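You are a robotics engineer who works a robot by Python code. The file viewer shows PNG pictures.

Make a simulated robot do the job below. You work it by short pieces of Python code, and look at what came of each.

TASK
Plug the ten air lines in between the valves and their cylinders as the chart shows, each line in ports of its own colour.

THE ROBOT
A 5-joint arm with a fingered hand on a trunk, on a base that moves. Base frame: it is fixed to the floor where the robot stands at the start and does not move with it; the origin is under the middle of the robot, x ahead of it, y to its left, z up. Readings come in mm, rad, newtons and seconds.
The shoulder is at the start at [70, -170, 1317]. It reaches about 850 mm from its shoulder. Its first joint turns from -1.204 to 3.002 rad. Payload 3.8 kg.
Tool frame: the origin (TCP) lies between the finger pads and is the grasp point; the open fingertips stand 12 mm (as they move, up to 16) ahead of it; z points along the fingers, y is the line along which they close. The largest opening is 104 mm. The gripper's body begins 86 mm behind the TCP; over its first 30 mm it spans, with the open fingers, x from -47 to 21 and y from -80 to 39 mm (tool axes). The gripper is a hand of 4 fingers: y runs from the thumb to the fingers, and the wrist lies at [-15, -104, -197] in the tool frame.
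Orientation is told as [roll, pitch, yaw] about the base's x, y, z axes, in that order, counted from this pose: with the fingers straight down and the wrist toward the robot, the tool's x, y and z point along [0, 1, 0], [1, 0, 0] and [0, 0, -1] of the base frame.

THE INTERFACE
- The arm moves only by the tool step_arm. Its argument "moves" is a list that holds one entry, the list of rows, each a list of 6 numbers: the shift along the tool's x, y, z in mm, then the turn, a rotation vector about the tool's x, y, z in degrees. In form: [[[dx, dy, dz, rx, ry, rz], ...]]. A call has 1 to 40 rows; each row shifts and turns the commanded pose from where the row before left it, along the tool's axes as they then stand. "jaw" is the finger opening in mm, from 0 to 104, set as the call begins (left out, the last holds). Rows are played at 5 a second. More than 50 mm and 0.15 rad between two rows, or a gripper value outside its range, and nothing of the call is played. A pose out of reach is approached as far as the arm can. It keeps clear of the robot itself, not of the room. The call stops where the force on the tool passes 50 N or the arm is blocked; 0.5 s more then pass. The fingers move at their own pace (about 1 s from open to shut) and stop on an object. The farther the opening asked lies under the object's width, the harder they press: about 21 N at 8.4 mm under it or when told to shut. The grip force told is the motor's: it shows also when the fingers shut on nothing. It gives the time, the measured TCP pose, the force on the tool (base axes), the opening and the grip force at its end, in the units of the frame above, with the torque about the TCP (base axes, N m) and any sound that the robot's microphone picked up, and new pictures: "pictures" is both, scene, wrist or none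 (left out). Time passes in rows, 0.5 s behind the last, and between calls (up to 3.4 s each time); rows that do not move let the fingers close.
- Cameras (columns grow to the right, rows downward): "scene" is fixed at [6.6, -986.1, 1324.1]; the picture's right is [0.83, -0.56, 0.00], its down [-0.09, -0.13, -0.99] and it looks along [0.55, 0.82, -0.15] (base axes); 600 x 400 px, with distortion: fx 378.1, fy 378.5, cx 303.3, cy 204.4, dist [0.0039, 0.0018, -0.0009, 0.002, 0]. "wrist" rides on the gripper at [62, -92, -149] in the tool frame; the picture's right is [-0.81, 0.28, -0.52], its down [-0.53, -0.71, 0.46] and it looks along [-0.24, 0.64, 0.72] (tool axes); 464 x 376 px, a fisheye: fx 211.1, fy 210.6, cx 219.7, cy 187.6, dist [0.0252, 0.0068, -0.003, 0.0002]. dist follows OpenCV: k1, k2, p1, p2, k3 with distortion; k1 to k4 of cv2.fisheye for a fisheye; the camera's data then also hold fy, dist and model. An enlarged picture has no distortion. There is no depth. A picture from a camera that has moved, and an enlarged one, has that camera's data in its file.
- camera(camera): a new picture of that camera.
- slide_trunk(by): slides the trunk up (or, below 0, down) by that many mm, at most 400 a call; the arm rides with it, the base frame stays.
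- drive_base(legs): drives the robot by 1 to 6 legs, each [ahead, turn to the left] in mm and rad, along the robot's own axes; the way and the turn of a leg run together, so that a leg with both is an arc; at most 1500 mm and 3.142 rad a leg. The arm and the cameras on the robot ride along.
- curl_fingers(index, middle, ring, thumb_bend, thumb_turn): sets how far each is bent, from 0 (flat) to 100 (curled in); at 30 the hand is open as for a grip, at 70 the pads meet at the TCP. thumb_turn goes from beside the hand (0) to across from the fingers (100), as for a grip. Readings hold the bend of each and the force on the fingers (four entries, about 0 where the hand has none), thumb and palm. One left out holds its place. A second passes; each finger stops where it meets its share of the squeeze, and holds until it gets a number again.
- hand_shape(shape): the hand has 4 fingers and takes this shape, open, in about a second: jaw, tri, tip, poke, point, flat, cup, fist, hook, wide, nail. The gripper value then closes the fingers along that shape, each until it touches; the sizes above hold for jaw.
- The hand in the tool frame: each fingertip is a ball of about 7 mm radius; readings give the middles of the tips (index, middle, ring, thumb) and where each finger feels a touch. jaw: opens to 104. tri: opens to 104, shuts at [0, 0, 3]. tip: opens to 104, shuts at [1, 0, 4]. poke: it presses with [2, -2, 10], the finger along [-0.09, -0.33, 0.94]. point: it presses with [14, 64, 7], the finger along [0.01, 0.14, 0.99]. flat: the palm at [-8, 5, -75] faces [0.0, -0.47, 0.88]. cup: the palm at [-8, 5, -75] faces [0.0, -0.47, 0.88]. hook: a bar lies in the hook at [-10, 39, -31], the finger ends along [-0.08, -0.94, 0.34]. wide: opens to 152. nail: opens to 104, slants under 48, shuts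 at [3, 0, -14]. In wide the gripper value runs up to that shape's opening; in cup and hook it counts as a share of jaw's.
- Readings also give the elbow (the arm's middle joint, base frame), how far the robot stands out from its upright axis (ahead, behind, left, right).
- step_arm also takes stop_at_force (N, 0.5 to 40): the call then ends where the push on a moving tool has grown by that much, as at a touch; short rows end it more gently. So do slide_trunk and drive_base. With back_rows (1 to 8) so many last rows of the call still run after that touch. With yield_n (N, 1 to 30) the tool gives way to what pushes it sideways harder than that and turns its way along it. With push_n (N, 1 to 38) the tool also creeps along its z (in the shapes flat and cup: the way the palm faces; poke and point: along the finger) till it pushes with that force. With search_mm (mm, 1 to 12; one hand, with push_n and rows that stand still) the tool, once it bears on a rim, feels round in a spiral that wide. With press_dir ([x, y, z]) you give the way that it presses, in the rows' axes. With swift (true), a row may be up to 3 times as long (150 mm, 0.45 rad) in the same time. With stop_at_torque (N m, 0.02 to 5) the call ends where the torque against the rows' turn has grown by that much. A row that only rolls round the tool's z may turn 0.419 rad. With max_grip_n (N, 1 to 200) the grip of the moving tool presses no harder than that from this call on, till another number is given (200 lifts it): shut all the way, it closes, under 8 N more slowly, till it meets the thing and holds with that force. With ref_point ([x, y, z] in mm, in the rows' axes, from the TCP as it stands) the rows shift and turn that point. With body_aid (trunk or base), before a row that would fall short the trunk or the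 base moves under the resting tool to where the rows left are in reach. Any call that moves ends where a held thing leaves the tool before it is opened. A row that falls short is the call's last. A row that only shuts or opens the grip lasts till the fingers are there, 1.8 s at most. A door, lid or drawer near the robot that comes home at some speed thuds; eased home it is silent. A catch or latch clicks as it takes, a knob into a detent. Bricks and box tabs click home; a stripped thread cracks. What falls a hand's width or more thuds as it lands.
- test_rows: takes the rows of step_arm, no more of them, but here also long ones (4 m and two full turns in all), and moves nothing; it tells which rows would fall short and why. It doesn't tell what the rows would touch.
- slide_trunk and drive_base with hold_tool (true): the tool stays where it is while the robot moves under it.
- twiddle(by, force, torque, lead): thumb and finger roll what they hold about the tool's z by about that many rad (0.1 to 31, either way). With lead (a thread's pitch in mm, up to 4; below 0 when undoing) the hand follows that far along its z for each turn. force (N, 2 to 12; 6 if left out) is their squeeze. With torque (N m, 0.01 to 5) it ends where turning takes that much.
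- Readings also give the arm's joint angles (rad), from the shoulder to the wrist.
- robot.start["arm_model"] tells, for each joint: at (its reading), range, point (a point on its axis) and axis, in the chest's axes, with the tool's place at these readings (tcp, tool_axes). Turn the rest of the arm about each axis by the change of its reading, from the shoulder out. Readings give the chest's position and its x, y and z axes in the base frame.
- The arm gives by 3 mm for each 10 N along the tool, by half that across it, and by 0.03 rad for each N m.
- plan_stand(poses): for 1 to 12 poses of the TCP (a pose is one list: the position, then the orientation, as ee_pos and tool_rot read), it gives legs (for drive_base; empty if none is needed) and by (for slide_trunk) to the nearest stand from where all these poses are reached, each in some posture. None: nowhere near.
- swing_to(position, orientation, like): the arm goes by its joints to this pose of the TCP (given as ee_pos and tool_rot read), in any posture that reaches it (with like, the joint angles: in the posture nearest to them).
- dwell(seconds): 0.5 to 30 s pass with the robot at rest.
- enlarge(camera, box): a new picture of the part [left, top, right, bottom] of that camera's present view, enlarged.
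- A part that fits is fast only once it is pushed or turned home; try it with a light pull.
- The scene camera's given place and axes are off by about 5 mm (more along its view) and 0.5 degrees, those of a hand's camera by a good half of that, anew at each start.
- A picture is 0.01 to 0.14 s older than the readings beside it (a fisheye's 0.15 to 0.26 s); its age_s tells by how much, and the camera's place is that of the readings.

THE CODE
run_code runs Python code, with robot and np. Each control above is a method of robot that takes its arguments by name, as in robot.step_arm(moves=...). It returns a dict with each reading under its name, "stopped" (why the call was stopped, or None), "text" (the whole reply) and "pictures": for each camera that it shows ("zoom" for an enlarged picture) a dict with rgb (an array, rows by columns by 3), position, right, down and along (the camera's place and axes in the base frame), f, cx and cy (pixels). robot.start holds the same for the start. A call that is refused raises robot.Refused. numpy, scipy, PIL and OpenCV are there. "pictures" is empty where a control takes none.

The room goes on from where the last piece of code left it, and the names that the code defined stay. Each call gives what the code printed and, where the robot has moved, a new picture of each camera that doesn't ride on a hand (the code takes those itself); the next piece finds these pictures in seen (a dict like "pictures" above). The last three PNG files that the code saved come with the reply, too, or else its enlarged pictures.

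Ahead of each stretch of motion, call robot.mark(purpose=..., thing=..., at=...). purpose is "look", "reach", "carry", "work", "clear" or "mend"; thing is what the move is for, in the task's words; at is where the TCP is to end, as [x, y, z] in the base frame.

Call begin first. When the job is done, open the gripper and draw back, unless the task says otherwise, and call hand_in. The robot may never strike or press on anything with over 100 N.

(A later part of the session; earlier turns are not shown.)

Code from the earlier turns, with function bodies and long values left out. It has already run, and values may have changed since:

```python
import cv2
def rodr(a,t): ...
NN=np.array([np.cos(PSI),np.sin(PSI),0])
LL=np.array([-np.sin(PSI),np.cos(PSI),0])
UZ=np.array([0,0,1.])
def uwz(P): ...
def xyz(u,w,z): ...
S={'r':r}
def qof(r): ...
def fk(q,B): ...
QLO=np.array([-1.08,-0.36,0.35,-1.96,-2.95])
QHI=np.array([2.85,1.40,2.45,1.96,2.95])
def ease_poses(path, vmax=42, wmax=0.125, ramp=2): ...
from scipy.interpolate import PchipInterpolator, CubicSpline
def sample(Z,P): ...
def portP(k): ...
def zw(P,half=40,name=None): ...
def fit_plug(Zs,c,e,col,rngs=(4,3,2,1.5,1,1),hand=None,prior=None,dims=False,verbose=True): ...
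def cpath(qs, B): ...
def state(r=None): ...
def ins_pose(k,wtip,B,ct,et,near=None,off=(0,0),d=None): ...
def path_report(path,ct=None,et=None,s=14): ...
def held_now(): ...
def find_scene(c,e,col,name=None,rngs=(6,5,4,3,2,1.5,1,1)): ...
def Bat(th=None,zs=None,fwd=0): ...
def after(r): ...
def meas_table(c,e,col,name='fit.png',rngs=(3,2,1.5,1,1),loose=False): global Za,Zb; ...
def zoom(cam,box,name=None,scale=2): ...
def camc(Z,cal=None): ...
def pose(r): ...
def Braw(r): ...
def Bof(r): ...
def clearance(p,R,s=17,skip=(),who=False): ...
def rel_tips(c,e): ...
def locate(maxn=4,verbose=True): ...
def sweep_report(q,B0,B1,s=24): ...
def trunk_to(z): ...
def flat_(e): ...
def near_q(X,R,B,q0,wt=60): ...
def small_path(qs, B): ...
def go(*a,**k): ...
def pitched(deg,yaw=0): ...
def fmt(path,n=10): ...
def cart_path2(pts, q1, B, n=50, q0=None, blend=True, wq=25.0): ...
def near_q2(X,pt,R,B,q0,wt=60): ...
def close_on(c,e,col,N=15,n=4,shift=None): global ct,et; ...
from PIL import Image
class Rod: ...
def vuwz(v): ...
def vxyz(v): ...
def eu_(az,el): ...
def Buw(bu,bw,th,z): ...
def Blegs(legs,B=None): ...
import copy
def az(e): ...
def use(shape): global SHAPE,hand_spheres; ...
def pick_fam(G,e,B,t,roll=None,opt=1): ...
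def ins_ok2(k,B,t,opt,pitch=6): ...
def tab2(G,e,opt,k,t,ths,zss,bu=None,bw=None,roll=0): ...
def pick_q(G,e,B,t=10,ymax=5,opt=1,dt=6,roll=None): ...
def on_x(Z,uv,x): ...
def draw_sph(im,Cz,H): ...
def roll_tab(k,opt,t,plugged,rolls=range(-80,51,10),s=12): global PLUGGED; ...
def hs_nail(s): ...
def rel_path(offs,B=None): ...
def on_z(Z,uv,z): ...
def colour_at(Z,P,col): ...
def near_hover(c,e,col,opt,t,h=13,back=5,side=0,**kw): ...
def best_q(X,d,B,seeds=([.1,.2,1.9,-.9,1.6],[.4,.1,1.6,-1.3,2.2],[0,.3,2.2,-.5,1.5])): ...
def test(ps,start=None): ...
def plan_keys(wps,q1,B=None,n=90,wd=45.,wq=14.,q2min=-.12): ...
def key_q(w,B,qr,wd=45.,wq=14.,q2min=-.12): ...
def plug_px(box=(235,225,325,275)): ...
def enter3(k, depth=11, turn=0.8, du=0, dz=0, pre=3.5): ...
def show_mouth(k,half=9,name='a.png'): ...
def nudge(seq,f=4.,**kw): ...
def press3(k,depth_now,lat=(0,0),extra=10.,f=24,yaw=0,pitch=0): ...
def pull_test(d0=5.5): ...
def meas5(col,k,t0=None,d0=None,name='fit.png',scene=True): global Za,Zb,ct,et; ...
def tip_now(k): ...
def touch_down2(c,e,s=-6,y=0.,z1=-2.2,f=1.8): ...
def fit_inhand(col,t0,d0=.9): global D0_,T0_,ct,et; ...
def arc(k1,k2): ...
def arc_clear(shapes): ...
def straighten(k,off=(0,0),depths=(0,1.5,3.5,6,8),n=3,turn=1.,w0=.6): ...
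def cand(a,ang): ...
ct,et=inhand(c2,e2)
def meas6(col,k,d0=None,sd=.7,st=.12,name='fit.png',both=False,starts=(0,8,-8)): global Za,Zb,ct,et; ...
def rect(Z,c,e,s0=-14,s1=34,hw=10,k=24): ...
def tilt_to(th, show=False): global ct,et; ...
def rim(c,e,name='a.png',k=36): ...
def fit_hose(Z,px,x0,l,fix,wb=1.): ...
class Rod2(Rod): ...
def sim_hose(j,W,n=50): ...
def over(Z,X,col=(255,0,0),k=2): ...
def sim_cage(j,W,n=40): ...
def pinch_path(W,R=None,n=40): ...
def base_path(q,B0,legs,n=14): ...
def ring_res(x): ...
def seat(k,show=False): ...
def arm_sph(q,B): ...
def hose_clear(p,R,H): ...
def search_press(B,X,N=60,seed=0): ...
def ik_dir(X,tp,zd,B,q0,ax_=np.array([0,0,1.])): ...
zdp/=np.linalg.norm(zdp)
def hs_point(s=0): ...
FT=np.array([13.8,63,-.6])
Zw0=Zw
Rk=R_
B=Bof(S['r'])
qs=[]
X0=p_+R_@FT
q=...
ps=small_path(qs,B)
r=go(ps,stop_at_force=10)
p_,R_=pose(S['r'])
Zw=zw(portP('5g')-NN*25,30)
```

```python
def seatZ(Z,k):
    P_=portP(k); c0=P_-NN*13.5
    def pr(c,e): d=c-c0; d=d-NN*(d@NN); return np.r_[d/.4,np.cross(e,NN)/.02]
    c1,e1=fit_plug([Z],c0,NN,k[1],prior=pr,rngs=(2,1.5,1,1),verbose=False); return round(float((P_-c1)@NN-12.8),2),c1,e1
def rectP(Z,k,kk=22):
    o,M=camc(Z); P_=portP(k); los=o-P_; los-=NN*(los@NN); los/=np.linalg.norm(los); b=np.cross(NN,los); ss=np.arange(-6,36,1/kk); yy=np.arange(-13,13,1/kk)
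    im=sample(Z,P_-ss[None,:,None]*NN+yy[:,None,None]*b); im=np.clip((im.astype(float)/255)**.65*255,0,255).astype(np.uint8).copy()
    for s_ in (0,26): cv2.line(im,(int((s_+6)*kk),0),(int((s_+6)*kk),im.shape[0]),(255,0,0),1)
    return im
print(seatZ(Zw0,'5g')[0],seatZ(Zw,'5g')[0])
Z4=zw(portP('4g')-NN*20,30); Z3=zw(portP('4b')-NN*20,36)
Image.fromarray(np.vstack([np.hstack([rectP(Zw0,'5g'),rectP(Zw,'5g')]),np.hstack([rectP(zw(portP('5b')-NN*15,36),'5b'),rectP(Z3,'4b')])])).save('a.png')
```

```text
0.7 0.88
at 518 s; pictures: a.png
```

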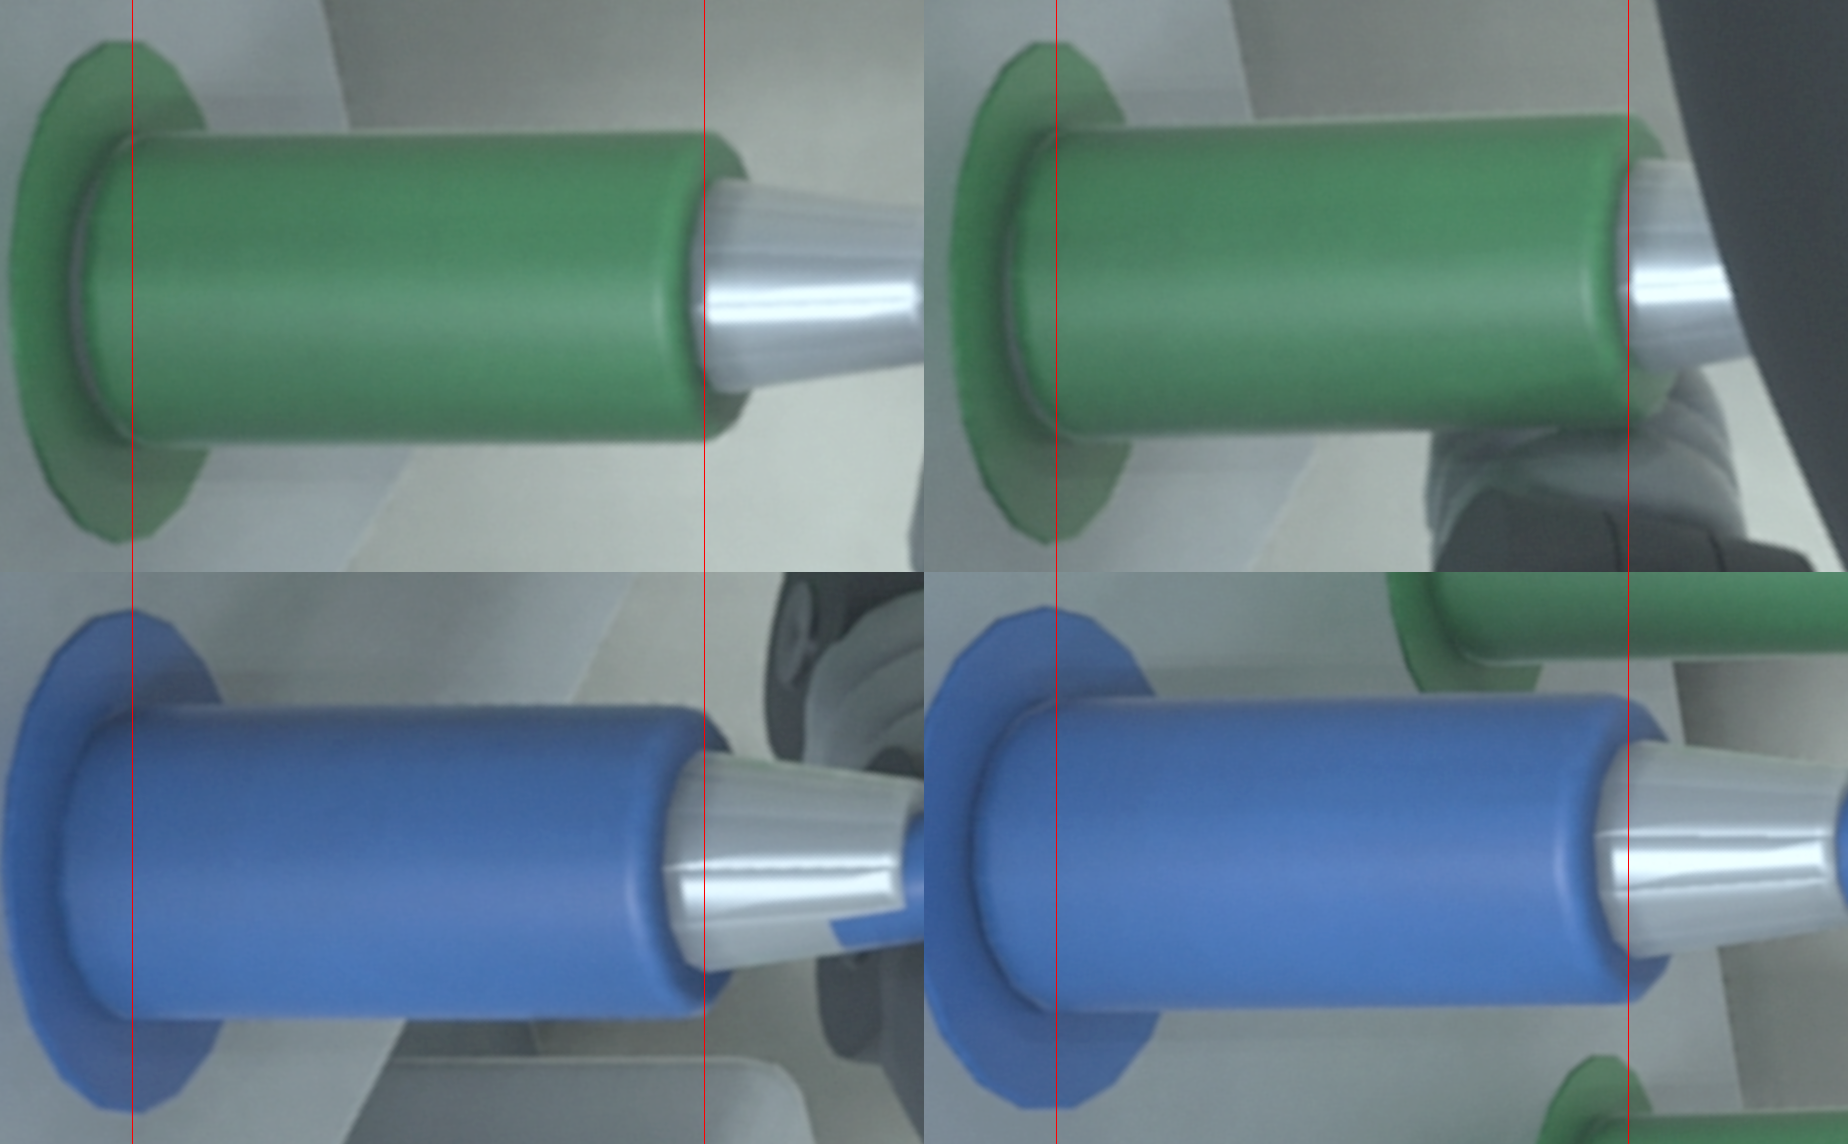

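```python
use('nail')
c9,e9,Z=find_scene(xyz(335,369,856.1),vxyz(eu_(0,0)),'g'); print(az(e9))
G=c9-6*flat_(e9)
roll_tab('2g',1,15,[],rolls=range(-70,11,5)); roll_tab('2g',1,15,['Sg'],rolls=range(-70,11,5)); roll_tab('Sg',1,15,[],rolls=range(-70,51,10))
tab2(G,flat_(e9),1,'2g',15,[15,30,45,55,65,75],[1250,1300,1350,1400])
tab2(G,flat_(e9),1,'Sg',15,[15,30,45,55,65,75],[1300,1350,1400,1450])
```

```text
fit c [464.25 226.73 856.03] uwz [335.3  369.7  856.03] e(u,w,z) [1.0, -0.017, -0.013] n [64] med 0.09 sd [0.33 0.93 0.32 0.37 0.31]
-1.0
2g A 15 [] -70:9/15 -65:1/6 -60:-0/2 -55:-0/4 -50:1/11 -45:4/6 -40:2/7 -35:-3/8 -30:-10/5 -25:-10/3 -20:-13/2 -15:-25/3 -10:-25/1 -5:-24/-3 0:-11/-7 5:5/-8 10:9/-6
2g A 15 ['Sg'] -70:9/15 -65:1/6 -60:-0/2 -55:-0/4 -50:1/11 -45:4/6 -40:2/7 -35:-3/8 -30:-10/5 -25:-10/3 -20:-13/2 -15:-25/3 -10:-25/1 -5:-24/-3 0:-11/-7 5:5/-8 10:9/-6
Sg A 15 [] -70:-11/45 -60:2/54 -50:5/59 -40:9/64 -30:10/69 -20:10/75 -10:10/79 0:10/81 10:10/77 20:10/72 30:10/68 40:9/64 50:9/60
2g t 15                     1250                     1300                     1350                     1400
th  15      .|r31 e1.2 c-10/-10      .|r31 e1.1 c-10/-10       .|r32 e0.9 c-9/-10       .|r32 e0.7 c-9/-10
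th  30       .|r18 e1.4 c-7/-10       .|r18 e1.3 c-7/-11       .|r20 e1.2 c-8/-11    y 21|r21 e1.0 c-9/-11
th  45                      .|.      y 26|r1 e1.4 c-7/-7      y 25|r4 e1.3 c-6/-8      y 24|r6 e1.1 c-6/-8
th  55                      .|.  y 28|r-13 e1.4 c-13/-24   y 28|r-9 e1.3 c-13/-24   y 29|r-5 e1.1 c-13/-24
th  65                      .|.                   y 34|.    y 35|r-23 e1.2 c-4/-7  y 35|r-17 e1.0 c-13/-20
th  75                      .|.                      .|.                      .|.      .|r-30 e0.8 c-7/-10
Sg t 15                     1300                     1350                     1400                     1450
th  15                      .|.        .|r24 e1.2 c22/11        .|r24 e1.1 c22/11        .|r24 e1.0 c22/11
th  30                      .|.                      .|.      y 21|r8 e1.4 c22/11     y 19|r10 e1.2 c22/11
th  45                   y 26|.                   y 25|.    y 24|r-12 e1.4 c22/11     y 24|r-9 e1.3 c22/11
th  55                   y 28|.                   y 28|.    y 29|r-28 e1.4 c22/11    y 29|r-23 e1.3 c22/11
th  65                   y 34|.                   y 35|.                   y 35|.                   y 35|.
th  75                      .|.                      .|.                      .|.                      .|.
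at 518 s; pictures: 1716_zoom.png
```

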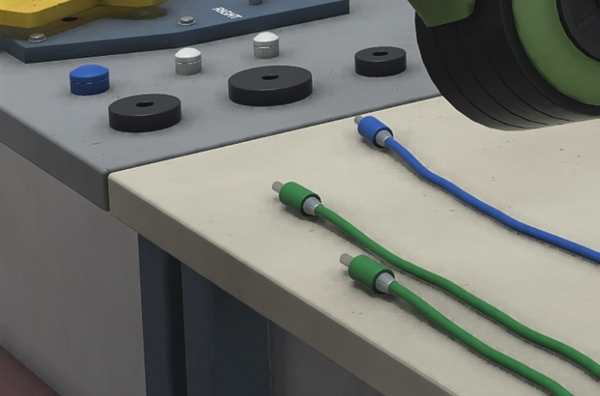

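```python
c10,e10,Z=find_scene(xyz(-275,395,856.1),vxyz(eu_(180,0)),'g'); print(az(e10))
G=c10-6*flat_(e10)
for t in (42,46,50): roll_tab('2g',-1,t,[],rolls=range(-80,11,5))
roll_tab('2g',1,19,[],rolls=range(-70,11,5))
tab2(G,flat_(e10),-1,'2g',46,[-30,-15,0,15,30,45],[1250,1300,1350,1400])
```

```text
fit c [ 505.93 -383.01  856.03] uwz [-275.34  394.85  856.03] e(u,w,z) [-1.0, 0.02, 0.014] n [80] med 0.09 sd [0.35 0.44 0.32 0.3  0.26]
178.9
2g B 42 [] -80:-1/31 -75:-1/28 -70:-1/25 -65:-1/23 -60:-1/20 -55:-1/18 -50:-1/17 -45:-1/14 -40:-1/11 -35:-1/8 -30:-1/6 -25:-1/4 -20:-1/1 -15:-1/-0 -10:-1/-0 -5:-1/-1 0:-1/-3 5:-1/-5 10:-1/-5
2g B 46 [] -80:2/30 -75:2/28 -70:2/25 -65:2/22 -60:2/20 -55:2/18 -50:2/17 -45:2/13 -40:2/11 -35:2/8 -30:2/7 -25:2/5 -20:2/3 -15:2/2 -10:2/1 -5:2/-2 0:2/-4 5:2/-5 10:2/-6
2g B 50 [] -80:5/30 -75:5/27 -70:5/25 -65:5/22 -60:5/20 -55:5/18 -50:5/16 -45:5/13 -40:5/10 -35:5/8 -30:5/7 -25:5/6 -20:5/4 -15:5/3 -10:5/0 -5:5/-2 0:5/-4 5:5/-5 10:5/-6
2g A 19 [] -70:9/27 -65:1/19 -60:-1/12 -55:-1/12 -50:1/19 -45:3/15 -40:4/11 -35:-2/8 -30:-8/5 -25:-7/3 -20:-12/2 -15:-14/3 -10:-14/1 -5:-14/-3 0:-9/-7 5:6/-8 10:9/-6
2g t 46                     1250                     1300                     1350                     1400
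th -30                   y  7|.                   y  7|.                   y  8|.                   y  8|.
th -15                   y 10|.                   y 12|.                   y 14|.                   y 15|.
th   0        .|r-39 e1.2 c14/3        .|r-39 e1.1 c14/3        .|r-40 e0.9 c14/3     y 34|r-41 e0.6 c14/3
th  15        .|r-48 e1.4 c14/3        .|r-47 e1.3 c14/3        .|r-47 e1.2 c14/3        .|r-47 e1.0 c14/3
th  30        .|r-59 e1.6 c14/3        .|r-58 e1.5 c14/3        .|r-56 e1.4 c14/3        .|r-54 e1.2 c14/3
th  45        .|r-75 e1.7 c11/3        .|r-72 e1.6 c13/3        .|r-68 e1.5 c14/3     y-39|r-64 e1.3 c14/3
at 518 s; pictures: 1717_zoom.png
```

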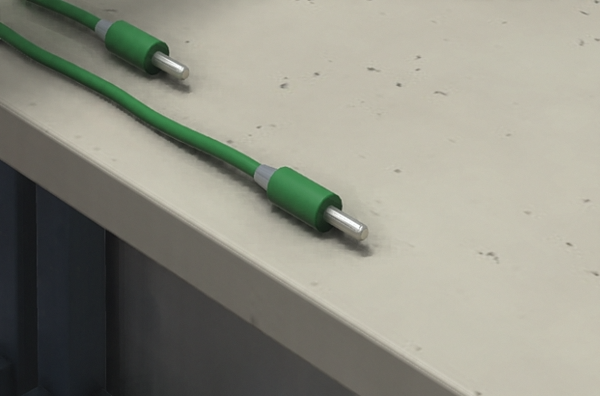

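```python
for dth,fwd in ((-25,0),(-30,0),(-35,0),(-45,0),(-55,0),(-25,-50),(-35,-50),(-45,-50),(-35,40),(-45,40)):
    row=[]
    for z in (1200,1280,1350):
        B=Blegs([(fwd,np.radians(dth))]); B[3]=z; s_=pick_fam(G+UZ,flat_(e10),B,47,0,-1); row.append(('y%3.0f %s'%(s_[0][0],np.round(s_[0][1],1).tolist()) if s_ else '.'))
    print(dth,fwd,np.round(uwz(np.r_[B[:2],0])[:2]),row)
print(QLO,QHI)
```

```text
-25 0 [200. 703.] ['y 12 [-0.4, 0.9, 2.3, -1.0, -0.1]', 'y 20 [-0.4, 0.7, 2.0, -0.7, -0.3]', 'y 21 [-0.4, 0.6, 1.8, -0.5, -0.4]']
-30 0 [200. 703.] ['y  8 [-0.2, 0.6, 2.2, -1.1, -0.4]', 'y 13 [-0.3, 0.5, 2.0, -0.8, -0.5]', 'y 15 [-0.3, 0.4, 1.8, -0.6, -0.6]']
-35 0 [200. 703.] ['y  7 [-0.1, 0.4, 2.2, -1.2, -0.6]', 'y 10 [-0.2, 0.3, 2.0, -0.9, -0.7]', 'y 12 [-0.2, 0.3, 1.8, -0.6, -0.7]']
-45 0 [200. 703.] ['y  7 [0.0, 0.1, 2.1, -1.2, -1.0]', 'y  8 [-0.0, 0.0, 1.9, -0.9, -1.0]', 'y  8 [-0.1, 0.0, 1.7, -0.6, -1.0]']
-55 0 [200. 703.] ['y  9 [0.1, -0.2, 2.0, -1.1, -1.3]', 'y  7 [0.0, -0.2, 1.8, -0.9, -1.3]', 'y  6 [0.0, -0.2, 1.6, -0.6, -1.3]']
-25 -50 [203. 753.] ['y  8 [-0.1, 0.6, 2.2, -1.2, -0.3]', 'y 15 [-0.2, 0.5, 1.9, -0.8, -0.4]', 'y 18 [-0.2, 0.4, 1.7, -0.6, -0.5]']
-35 -50 [207. 752.] ['y  9 [0.1, 0.3, 2.1, -1.2, -0.7]', 'y 11 [-0.0, 0.2, 1.9, -0.9, -0.8]', 'y 12 [-0.0, 0.2, 1.6, -0.6, -0.8]']
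-45 -50 [212. 751.] ['y 10 [0.2, -0.0, 2.0, -1.1, -1.1]', 'y 10 [0.1, -0.0, 1.8, -0.9, -1.1]', 'y 10 [0.1, -0.0, 1.5, -0.6, -1.1]']
-35 40 [195. 664.] ['y  6 [-0.2, 0.5, 2.3, -1.1, -0.5]', 'y 11 [-0.3, 0.4, 2.1, -0.8, -0.6]', 'y 13 [-0.3, 0.3, 1.8, -0.6, -0.7]']
-45 40 [192. 665.] ['y  6 [-0.1, 0.1, 2.2, -1.2, -0.9]', 'y  7 [-0.1, 0.1, 2.0, -0.9, -0.9]', 'y  7 [-0.2, 0.1, 1.8, -0.6, -1.0]']
[-1.08 -0.36  0.35 -1.96 -2.95] [2.85 1.4  2.45 1.96 2.95]
at 518 s; pictures: none, as the robot has not moved
```

```python
hand_spheres=hs_point; B=Bof(S['r']); q=qof(S['r']); qs=[q]; p_,R_=pose(S['r'])
q=near_q2(xyz(-112,27,904),FT,R_,B,q); qs.append(q); q=near_q2(xyz(-118,45,912),FT,R_,B,q); qs.append(q)
for X in [(-122,62,945),(-120,95,1000),(-105,135,1035)]:
    q,_=ik_dir(xyz(*X),FT,zdp,B,q); qs.append(q)
pth=cpath(qs,B); path_report(pth,s=0); ps=ease_poses(pth,vmax=16,wmax=.08,ramp=3); print(len(ps),test(ps))
robot.mark(purpose='clear',thing='green plug in valve 5',at=[float(v) for v in ps[-1][0]])
r=go(ps); locate(); print(uwz(pose(S['r'])[0]+pose(S['r'])[1]@FT))
robot.mark(purpose='reach',thing='green air line',at=[float(v) for v in G])
r=after(robot.hand_shape(shape='nail')); use('nail'); locate(); state()
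Image.fromarray(over(zoom('scene',[300,205,450,304]),[])).save('a.png')
```

```text
min clr wall 13 table 65 plugs -4
17 every row is in reach
fingertips at the last pose, as now bent (base frame): [[753.0, -181.0, 1033.0], [686.0, -142.0, 1087.0], [671.0, -150.0, 1087.0], [731.0, -49.0, 1083.0]]
t 519.0 stop: stopped in row 4: the held thing left the tool; the commanded pose is now the measured one uwz [-55.2   60.66 909.24] F(u,w,z) [0.9  3.62 0.9 ] w 125.0 gf 0.0 q [ 0.35  0.37  1.46 -1.36  1.37] zs 1350.4 {}
   err(u,w,z) [  -5.18 -110.76 -122.47] deg [ 6.47 -0.78  0.33] 17 rows
   locate ['Sg', '2b', '1b', '1g'] corr(u,w,z) [-3.34  2.4   1.74] res 0.06 read- [4.4 3.3 0.2] fk- [ 2.6  3.5 -0.1]
[-109.67   23.91  905.63]
t 519.9 stop: None uwz [-55.57  62.93 909.59] F(u,w,z) [ 1.68  4.34 -0.2 ] w 103.1 gf 0.1 q [ 0.35  0.37  1.46 -1.37  1.38] zs 1350.7 {}
   B [148.552, 58.581, 0.272, 1348.815]
   locate ['Sg', '2b', '1b', '2g'] corr(u,w,z) [-1.84 -0.55  0.84] res 0.08 read- [2.2 1.7 1.2] fk- [1.1 1.9 1. ]
   tips [0.4, 57.6, 3.4] [4.1, -61.0, 0.5] ff [0.1, 0.0, 0.1, 0.0, 0.0, 0.0] bend [30.0, 94.0, 95.0, 28.0, 95.0] touch None T [0.05, -0.08, -0.11]
at 520 s; pictures: scene, a.png
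```

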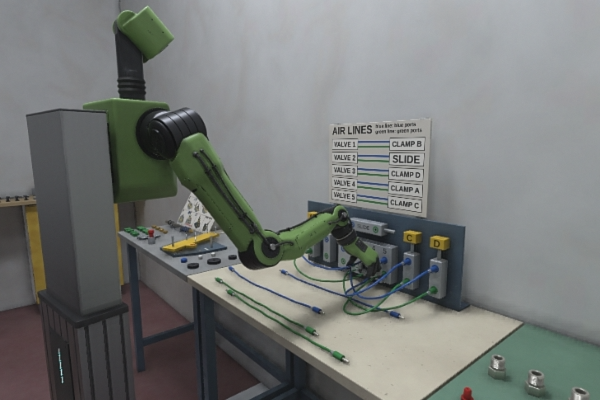

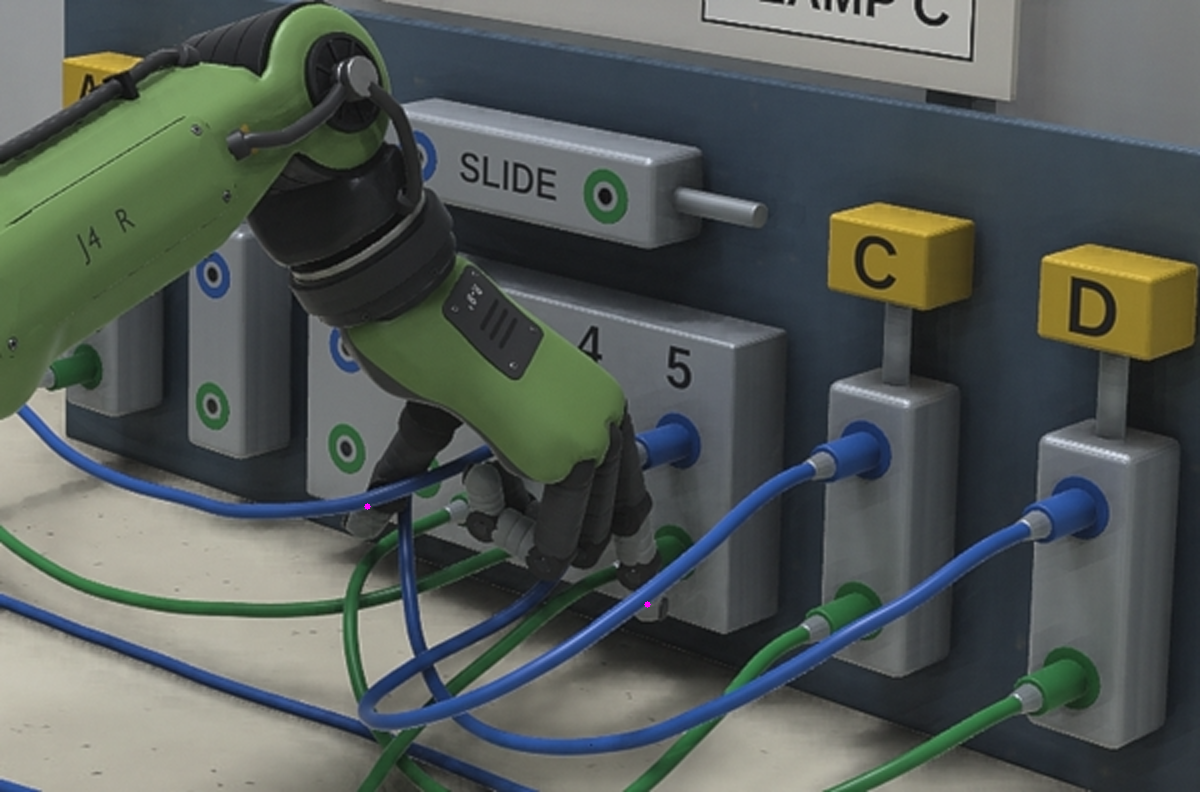

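```python
B=Bof(S['r']); q=qof(S['r']); qs=[q]; p_,R_=pose(S['r']); FT=np.array(S['r']['fingertips'][0])
q=near_q2(xyz(-112,42,920),FT,R_,B,q); qs.append(q)
for X in [(-116,60,948),(-116,95,1000),(-105,135,1035)]:
    q,_=ik_dir(xyz(*X),FT,zdp,B,q); qs.append(q)
pth=cpath(qs,B); ps=ease_poses(pth,vmax=14,wmax=.08,ramp=3); print(len(ps),test(ps),uwz(p_+R_@FT))
robot.mark(purpose='clear',thing='green plug in valve 5',at=[float(v) for v in ps[-1][0]])
r=go(ps); locate(); state()
Image.fromarray(over(zoom('scene',[300,205,450,304]),[])).save('a.png')
```

```text
18 every row is in reach
fingertips at the last pose, as now bent (base frame): [[751.0, -180.0, 1032.0], [701.0, -144.0, 1082.0], [684.0, -151.0, 1087.0], [684.0, -85.0, 1043.0]] [-107.25   36.12  897.54]
t 524.6 stop: None uwz [ -48.9   159.35 1037.46] F(u,w,z) [ 0.62 -0.77  0.5 ] w 99.9 gf 0.1 q [ 0.26  0.47  2.09 -1.94  1.36] zs 1352.3 {}
   err(u,w,z) [ 1.87  0.76 -1.28] deg [-0.16  0.    0.13] 18 rows
   locate ['Sg', 'Sb', '2b', '1b'] corr(u,w,z) [-3.47 -2.14  0.92] res 0.11 read- [1.1 2.1 2.1] fk- [0.5 2.5 3.1]
   tips [-0.1, 59.4, 2.6] [-0.9, -58.4, 0.8] ff [0.0, 0.0, 0.0, 0.0, 0.0, 0.1] bend [30.0, 93.0, 95.0, 11.0, 97.0] touch None T [0.01, 0.0, 0.02]
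at 525 s; pictures: scene, a.png
```

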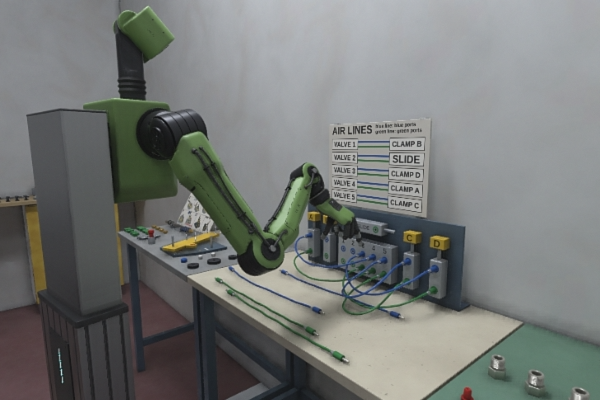

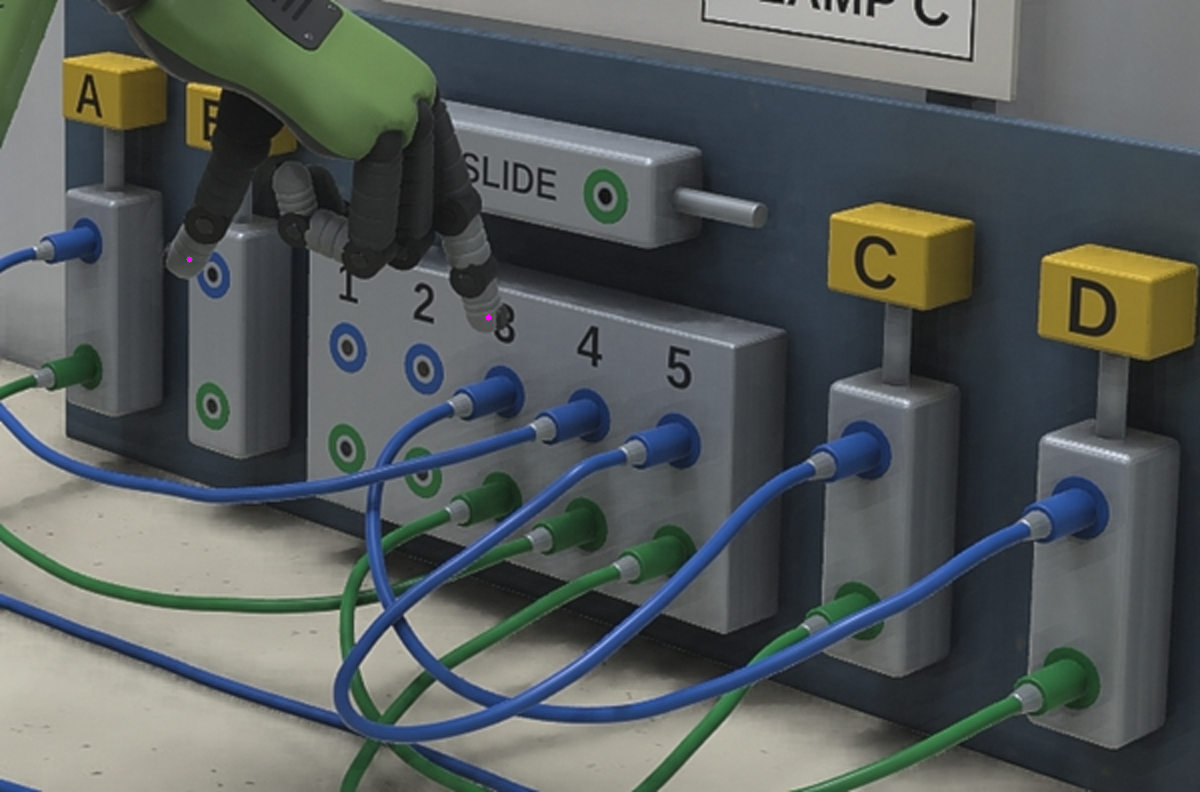

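```python
def transit4(G,e,opt,t,legs,hh=170,h=32,jaw=21,offs=(),pts=(),pts2=(),thing='air line',doit=True,dt=0,zt=None,back=0):
    # arm to a high pose, base legs, then down to the hover
    B0=Bof(S['r']); B1=Blegs(legs); dz=0 if zt is None else zt-Braw(S['r'])[3]; B1[3]+=dz
    def hov(B): tt,y,qp=pick_q(G+UZ,e,B,t,opt=opt,dt=dt); print('   pick t',tt,'yaw',round(y,1),qp); return near_q(G+h*UZ,fk(qp,B)[1],B,qp),qp
    qh,qp=hov(B1); Bh=B1.copy(); Bh[3]=B0[3] if dz<0 else B1[3]; qH=near_q(G+hh*UZ,fk(qp,B1)[1],Bh,qh); path=[]; qs=qof(S['r']); Bm=B0.copy(); Bm[3]+=max(dz,0)
    if len(offs): qr=rel_path(offs); path=cpath(qr,B0); qs=qr[-1]; fmt(path,3); path_report(path,s=jaw)
    P_=[xyz(*x) for x in pts]; path2=cart_path2(P_,qH,Bm,q0=qs,blend=not len(offs) and dz<=8); fmt(path2,5); path_report(path2,s=jaw); print('   Q',cart_path2.Q.min(0),cart_path2.Q.max(0)); sweep_report(qH,Bm,Bh)
    if not doit: return
    if len(offs):
        robot.mark(purpose='clear',thing='plug of the air line',at=[float(x) for x in path[-1][0]])
        r=go([pose(S['r'])]+ease_poses(path,vmax=26,ramp=1),jaw=jaw,max_grip_n=200); assert r['stopped'] is None
    robot.mark(purpose='reach',thing=thing,at=[float(x) for x in G])
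    if dz>8: trunk_to(zt)
    r=go(ease_poses(cart_path2(P_,qH,Bof(S['r'])),vmax=55,wmax=.2,ramp=2),swift=True,jaw=jaw); assert r['stopped'] is None
    if len(legs): r=after(robot.drive_base(legs=[[float(a),float(b)] for a,b in legs])); assert r['stopped'] is None
    if dz<-8: trunk_to(zt)
    qh,_=hov(Bof(S['r'])); r=go(ease_poses(cart_path2([xyz(*x) for x in pts2],qh,Bof(S['r'])),vmax=38,wmax=.12,ramp=2),jaw=jaw); locate()
legs=[(0,np.radians(-38))]
transit4(G,flat_(e10),-1,47,legs,hh=185,doit=False)
```

```text
pick t 47.0 yaw 10.7 [-0.14  0.2   1.75 -0.62 -0.82]
    [[-54, 158, 1052], [-39, 161, 1050], [-24, 163, 1048], [-10, 166, 1045], [5, 168, 1043], [18, 171, 1041]]
min clr wall 113 table 184 plugs 99
   Q [-0.    0.28  2.09 -1.94 -0.77] [ 0.26  0.47  2.27 -1.27  1.36]
sweep clr [139. 184.  99.] from [  10.  162. 1034.] to [-281.  393. 1034.]
at 525 s; pictures: none, as the robot has not moved
```

```python
transit4(G,flat_(e10),-1,47,legs,hh=185,h=30,thing='green air line')
c,e=meas_table(c10,e10,'g'); print(az(e),rel_tips(c,e).round(1).tolist())
```

```text
pick t 47.0 yaw 10.7 [-0.14  0.2   1.75 -0.62 -0.82]
    [[-54, 158, 1052], [-39, 161, 1050], [-24, 163, 1048], [-10, 166, 1045], [5, 168, 1043], [18, 171, 1041]]
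min clr wall 113 table 184 plugs 99
   Q [-0.    0.28  2.09 -1.94 -0.77] [ 0.26  0.47  2.27 -1.27  1.36]
sweep clr [139. 184.  99.] from [  10.  162. 1034.] to [-281.  393. 1034.]
t 527.5 stop: None uwz [  13.28  159.9  1035.91] F(u,w,z) [-0.02 -0.2   0.5 ] w 20.1 gf 0.0 q [ 0.    0.28  2.27 -1.27 -0.78] zs 1352.4 {}
   err(u,w,z) [ 3.64 -2.13  1.97] deg [-0.26 -0.12  0.17] 13 rows
t 529.8 stop: None uwz [-283.59  397.17 1036.2 ] F(u,w,z) [-0.15 -0.49  0.6 ] w 20.1 gf 0.1 q [ 0.    0.28  2.26 -1.28 -0.78] zs 1352.3 {}
   B [150.344, 57.27, -0.402, 1350.625]
   pick t 47.0 yaw 10.3 [-0.13  0.19  1.73 -0.62 -0.84]
t 531.6 stop: None uwz [-279.05  392.87  878.21] F(u,w,z) [ 0.57 -0.26  0.  ] w 20.2 gf 0.1 q [-0.14  0.21  1.84 -0.71 -0.82] zs 1350.3 {}
   err(u,w,z) [ 1.93  0.26 -0.28] deg [-0.19 -0.06  0.29] 7 rows
   locate ['Sg'] corr(u,w,z) [-1.41 -0.16  0.61] res 0.02 read- [-0.2  1.5  0.6] fk- [-0.1  1.9 -0.3]
  fit c [ 505.79 -383.27  855.97] uwz [-275.59  395.02  855.97] e(u,w,z) [-1.0, 0.002, 0.001] n [71, 55] med 0.08 sd [0.09 0.12 0.08 0.32 0.25]
179.9 [[-8.5, 17.4, 29.2], [-4.3, -18.9, 31.8]]
at 532 s; pictures: scene, fit.png
```

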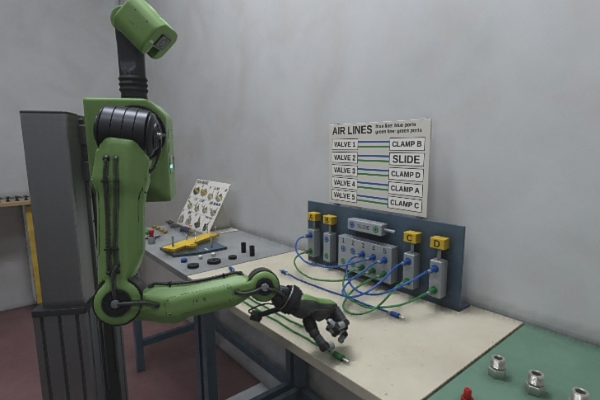

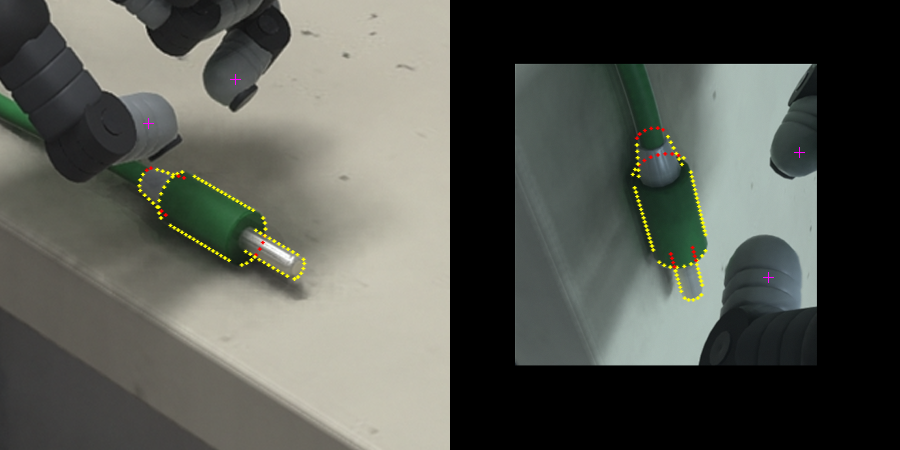

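```python
T=touch_down2(c,e,s=-6.3,z1=-3)
if abs(T[:,1].mean())<3 and T[:,2].mean()<3.5:
    c,e=close_on(c,e,'g',N=16,n=5)
```

```text
t 534.1 stop: stopped in row 10: the force on the tool changed by as much as was asked; the commanded pose now lies on the row's line, as far along as the tool got uwz [-279.53  391.85  849.99] F(u,w,z) [ 0.23  0.28 -0.3 ] w 21.0 gf 0.1 q [-0.13  0.19  1.74 -0.61 -0.83] zs 1350.2 {}
   err(u,w,z) [ 1.24 -0.29  4.05] deg [ 0.2  -0.16 -0.19] 13 rows
   tips [2.6, 17.9, -13.0] [1.1, -18.9, -14.3] ff [0.1, 0.0, 0.0, 0.0, 0.7, 0.0] bend [72.0, 93.0, 95.0, 50.0, 100.0] touch [None, None, None, [7.1, -13.3, -7.8]] T [0.0, -0.01, 0.0]
   locate ['Sg'] corr(u,w,z) [-0.69 -0.98 -0.15] res 0.01 read- [-0.5  0.3  0.9] fk- [0.8 1.9 0.5]
   tips [[-9.3, 19.8, 0.8], [-3.3, -16.5, 2.6]]
t 536.2 stop: None uwz [-280.17  391.85  850.36] F(u,w,z) [-0.14 -0.39  2.7 ] w 9.4 gf 12.3 q [-0.13  0.19  1.74 -0.61 -0.83] zs 1350.3 {}
   err(u,w,z) [0.18 0.8  0.62] deg [ 0.01 -0.04 -0.  ] 5 rows
   tips [3.6, 10.8, -13.9] [2.9, -14.1, -15.5] ff [9.0, 0.0, 0.0, 0.1, 7.3, 0.0] bend [74.0, 100.0, 100.0, 50.0, 100.0] touch [[3.6, 6.1, -10.5], None, None, [0.6, -8.3, -11.1]] T [0.01, -0.02, -0.02]
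   locate ['Sg'] corr(u,w,z) [ 0.22 -0.94  0.2 ] res 0.01 read- [0.2 1.2 0.2] fk- [0.4 1.2 0.3]
  fit c [ 507.16 -382.77  856.01] uwz [-275.24  393.61  856.01] e(u,w,z) [-0.995, -0.104, 0.01] n [63, 32] med 0.08 sd [0.19 0.21 0.13 0.42 0.26]
   s,y,d [-7.8  0.3  2.2] et [-0.69 -0.05  0.72] [[-8.1, 12.1, 1.5], [-7.5, -12.8, 3.0]]
at 536 s; pictures: scene, fit.png
```

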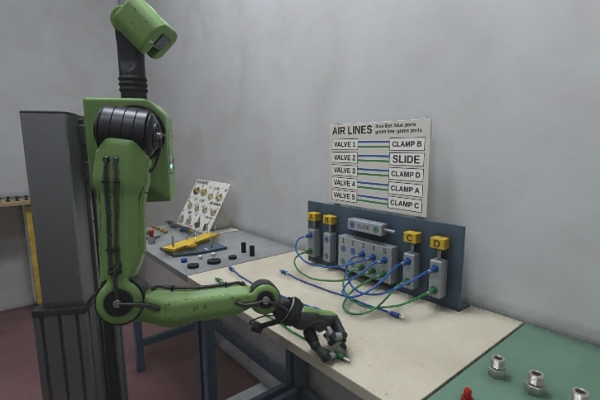

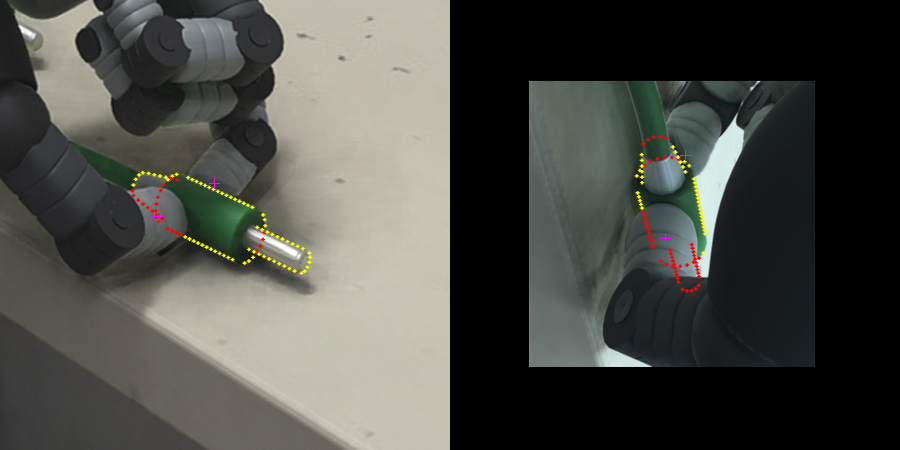

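```python
c,e=held_now(); cL,eL,_=find_scene(xyz(207,395,856.1),vxyz(eu_(0,0)),'g')
rod10=Rod([uwz(c),uwz(c-e*50),(-100,398,852),(50,399,852),(150,397,852),uwz(cL)],EI=3.5e6)
for _ in range(2): rod10.step(uwz(c),vuwz(e))
def sim_free(rod,W,n=70,show=10):
    ro=copy.deepcopy(rod); e0=(ro.x[0]-ro.x[1])/24; K=np.array([np.r_[ro.x[0],np.degrees(np.arctan2(e0[1],e0[0])),np.degrees(np.arcsin(e0[2]))]]+list(W),float); K[:,3]=np.degrees(np.unwrap(np.radians(K[:,3])))
    d=np.r_[0,np.cumsum(np.linalg.norm(np.diff(K,axis=0),axis=1))]; f=PchipInterpolator(d/d[-1],K); sh=[]; out=[]
    for i,s_ in enumerate(np.linspace(0,1,n)):
        k=f(s_); m=ro.step(k[:3],eu_(*k[3:5]),it=20); sh.append(ro.x.copy())
        if i%(n//show)==0 or i==n-1: print('  ',np.round(k).astype(int).tolist(),'M',int(np.linalg.norm(m)/1000),'far',ro.far())
    print('  ',np.round(ro.x[::3]).astype(int).tolist()); return ro
sim_free(rod10,[(-260,370,930,190,12),(-150,220,1030,220,22),(0,110,1030,255,20),(46,60,960,268,10),(46,38,905,270,5)],show=5)
sim_free(rod10,[(-260,370,930,190,12),(-150,240,1080,220,30),(80,130,1200,260,45),(120,80,1190,270,45),(60,60,1000,270,15),(46,38,905,270,5)],show=7)
sim_free(rod10,[(-250,370,950,190,15),(-100,260,1150,220,40),(150,170,1290,270,55),(290,140,1335,270,55),(230,110,1250,255,48),(100,80,1080,255,28),(46,60,960,268,10),(46,38,905,270,5)],show=14)
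```

```text
fit c [444.41 114.17 856.1 ] uwz [225.58 401.72 856.1 ] e(u,w,z) [0.982, -0.187, -0.001] n [10] med 0.12 sd [0.6  2.46 0.3  0.84 0.88]
   [-275, 394, 856, -174, 1] M 6 far ([205, 401, 856], 0)
   [-243, 343, 963, -165, 16] M 19 far ([208, 401, 856], 0)
   [-171, 243, 1026, -145, 22] M 24 far ([211, 402, 856], -1)
   [-72, 161, 1030, -122, 21] M 29 far ([214, 405, 856], 0)
   [23, 90, 1015, -99, 17] M 26 far ([220, 418, 856], 13)
   [46, 38, 905, -90, 5] M 16 far ([222, 425, 856], 21)
   [[46, 38, 905], [45, 98, 897], [41, 150, 884], [40, 202, 870], [46, 255, 859], [63, 306, 853], [93, 350, 852], [134, 385, 852], [183, 409, 854], [234, 429, 857]]
   [-275, 394, 856, -174, 1] M 6 far ([205, 401, 856], 0)
   [-240, 342, 975, -164, 18] M 18 far ([207, 401, 856], 0)
   [-168, 256, 1063, -144, 28] M 23 far ([208, 402, 856], 12)
   [-68, 199, 1140, -125, 38] M 24 far ([209, 402, 856], 23)
   [53, 149, 1197, -105, 45] M 24 far ([212, 398, 858], 46)
   [116, 74, 1173, -90, 43] M 19 far ([216, 396, 859], 65)
   [66, 63, 1027, -90, 19] M 33 far ([230, 407, 856], 50)
   [46, 38, 905, -90, 5] M 15 far ([251, 426, 856], 32)
   [[46, 38, 905], [45, 98, 897], [45, 150, 883], [51, 201, 868], [67, 252, 857], [94, 298, 853], [130, 338, 852], [171, 373, 852], [216, 404, 854], [262, 433, 857]]
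   [-275, 394, 856, -174, 1] M 6 far ([205, 401, 856], 0)
   [-251, 371, 947, -170, 15] M 17 far ([210, 401, 856], 0)
   [-210, 336, 1026, -162, 25] M 21 far ([210, 401, 856], 0)
   [-153, 293, 1098, -151, 34] M 23 far ([211, 401, 856], 9)
   [-90, 255, 1158, -138, 41] M 23 far ([211, 400, 857], 17)
   [-16, 223, 1209, -119, 48] M 21 far ([213, 399, 859], 25)
   [67, 194, 1254, -99, 53] M 18 far ([216, 397, 863], 41)
   [154, 169, 1292, -90, 55] M 16 far ([214, 381, 867], 68)
   [266, 150, 1328, -90, 55] M 24 far ([236, 273, 867], 114)
   [271, 126, 1307, -97, 53] M 9 far ([269, 240, 868], -155)
   [207, 103, 1220, -105, 45] M 12 far ([261, 248, 863], -71)
   [145, 90, 1145, -105, 36] M 35 far ([252, 240, 856], -9)
   [91, 78, 1065, -104, 26] M 40 far ([253, 240, 856], -10)
   [48, 64, 977, -93, 12] M 31 far ([257, 239, 856], -29)
   [46, 38, 905, -90, 5] M 25 far ([259, 240, 856], -36)
   [[46, 38, 905], [43, 97, 898], [31, 149, 885], [25, 201, 871], [37, 252, 859], [74, 290, 853], [126, 303, 852], [178, 292, 852], [225, 265, 854], [269, 233, 857]]
at 536 s; pictures: 1761_zoom.png
```

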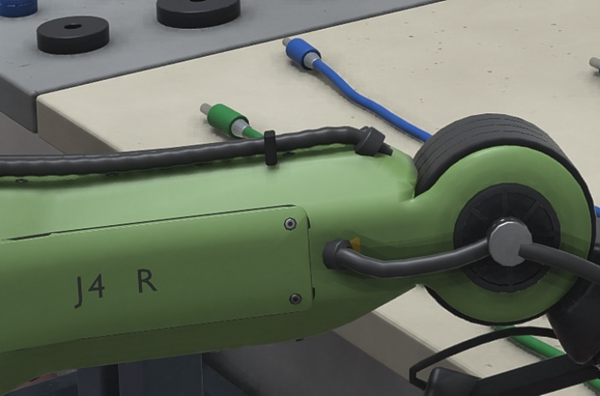

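```python
for X,a_ in (((215,412),15),((259,238),-25)):
    print(X,a_)
    for bu,bw in ((200,703),(200,800),(140,800),(100,860),(230,760)):
        row=[]
        for th in (15,30,45,60):
            B=Buw(bu,bw,th,1380); s_=pick_fam(xyz(*X,857),vxyz(eu_(a_,0)),B,16,0,1); row.append(('y%3.0f q2 %.1f q3 %.1f'%(s_[0][0],s_[0][1][1],s_[0][1][2]) if s_ else '.')+'|'+ins_ok2('Sg',B,14,1))
        print('  ',bu,bw,row)
```

```text
(215, 412) 15
   200 703 ['.|r24 e1.2 c21/10', 'y -9 q2 -0.2 q3 2.1|r8 e1.4 c21/10', 'y  3 q2 0.1 q3 2.1|r-13 e1.5 c21/10', 'y 23 q2 0.4 q3 2.1|.']
   200 800 ['y-14 q2 -0.3 q3 1.9|.', 'y-11 q2 0.0 q3 2.0|r19 e0.5 c21/10', 'y -4 q2 0.3 q3 2.0|r1 e0.9 c21/10', 'y 18 q2 0.7 q3 2.0|r-22 e0.9 c21/10']
   140 800 ['.|.', 'y -4 q2 -0.2 q3 1.9|r22 e0.6 c21/10', 'y -1 q2 0.1 q3 2.0|r6 e0.9 c21/10', 'y 10 q2 0.5 q3 2.0|r-16 e1.0 c21/10']
   100 860 ['.|.', 'y -2 q2 -0.2 q3 1.8|.', 'y -3 q2 0.1 q3 1.9|.', 'y  1 q2 0.4 q3 1.9|.']
   230 760 ['y-18 q2 -0.2 q3 2.0|r26 e0.5 c21/10', 'y-13 q2 0.0 q3 2.1|r11 e1.0 c21/10', 'y -1 q2 0.4 q3 2.1|r-9 e1.1 c21/10', 'y 28 q2 0.7 q3 2.0|r-33 e1.1 c21/10']
(259, 238) -25
   200 703 ['y 32 q2 -0.3 q3 1.7|r24 e1.2 c21/10', 'y 30 q2 -0.0 q3 1.8|r8 e1.4 c21/10', 'y 30 q2 0.3 q3 1.9|r-13 e1.5 c21/10', 'y 39 q2 0.6 q3 1.9|.']
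   200 800 ['y 29 q2 -0.2 q3 1.3|.', 'y 24 q2 0.1 q3 1.5|r19 e0.5 c21/10', 'y 21 q2 0.3 q3 1.7|r1 e0.9 c21/10', 'y 19 q2 0.7 q3 1.7|r-22 e0.9 c21/10']
   140 800 ['y 37 q2 -0.3 q3 1.2|.', 'y 32 q2 -0.0 q3 1.4|r22 e0.6 c21/10', 'y 27 q2 0.2 q3 1.6|r6 e0.9 c21/10', 'y 24 q2 0.5 q3 1.7|r-16 e1.0 c21/10']
   100 860 ['y 38 q2 -0.3 q3 0.7|.', 'y 33 q2 -0.1 q3 1.1|.', 'y 27 q2 0.2 q3 1.3|.', 'y 20 q2 0.5 q3 1.5|.']
   230 760 ['y 26 q2 -0.2 q3 1.5|r26 e0.5 c21/10', 'y 23 q2 0.1 q3 1.7|r11 e1.0 c21/10', 'y 21 q2 0.4 q3 1.8|r-9 e1.1 c21/10', 'y 29 q2 0.7 q3 1.8|r-33 e1.1 c21/10']
at 536 s; pictures: none, as the robot has not moved
```

```python
rod10=Rod([uwz(c),uwz(c-e*50),(-100,398,852),(50,398,852),(150,396,852),(207,395,856)],EI=3.5e6)
for _ in range(2): rod10.step(uwz(c),vuwz(e))
B0=Bof(S['r'])
for th in (0,8,16,24):
    B1=Bat(th=th); x=ins_pose('2g',8,B1,ct,et,d=pitched(4,0)); x2=ins_pose('2g',-18,B1,ct,et)
    print(th,round(np.degrees(x[0])),x[1],np.round(clearance(x[2],x[3],10)),np.round(clearance(x2[2],x2[3],10)),clearance(x2[2],x2[3],10,who=True),{k:v for k,v in hose_clear(x[2],x[3],hs_nail(10)).items() if v[0]<10},'cam',np.round(uwz(x[2]+x[3]@np.array([62,-92,-149.]))))
```

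```text
0 -41 [ 0.5  -0.18  1.18 -1.04 -2.22] [33. 29. 25.] [ 6. 32. 13.] (18, 1, 8) {} cam [  7. 186. 998.]
8 -45 [ 0.43 -0.04  1.31 -1.09 -2.12] [32. 26. 25.] [ 6. 30. 15.] (18, 3, 8) {} cam [  13.  186. 1000.]
16 -48 [ 0.36  0.1   1.41 -1.13 -2.01] [32. 23. 26.] [ 6. 27. 18.] (18, 3, 8) {} cam [  20.  186. 1002.]
24 -53 [ 0.27  0.25  1.5  -1.17 -1.88] [32. 21. 27.] [ 6. 24. 20.] (18, 3, 7) {} cam [  28.  186. 1004.]
at 536 s; pictures: none, as the robot has not moved
```

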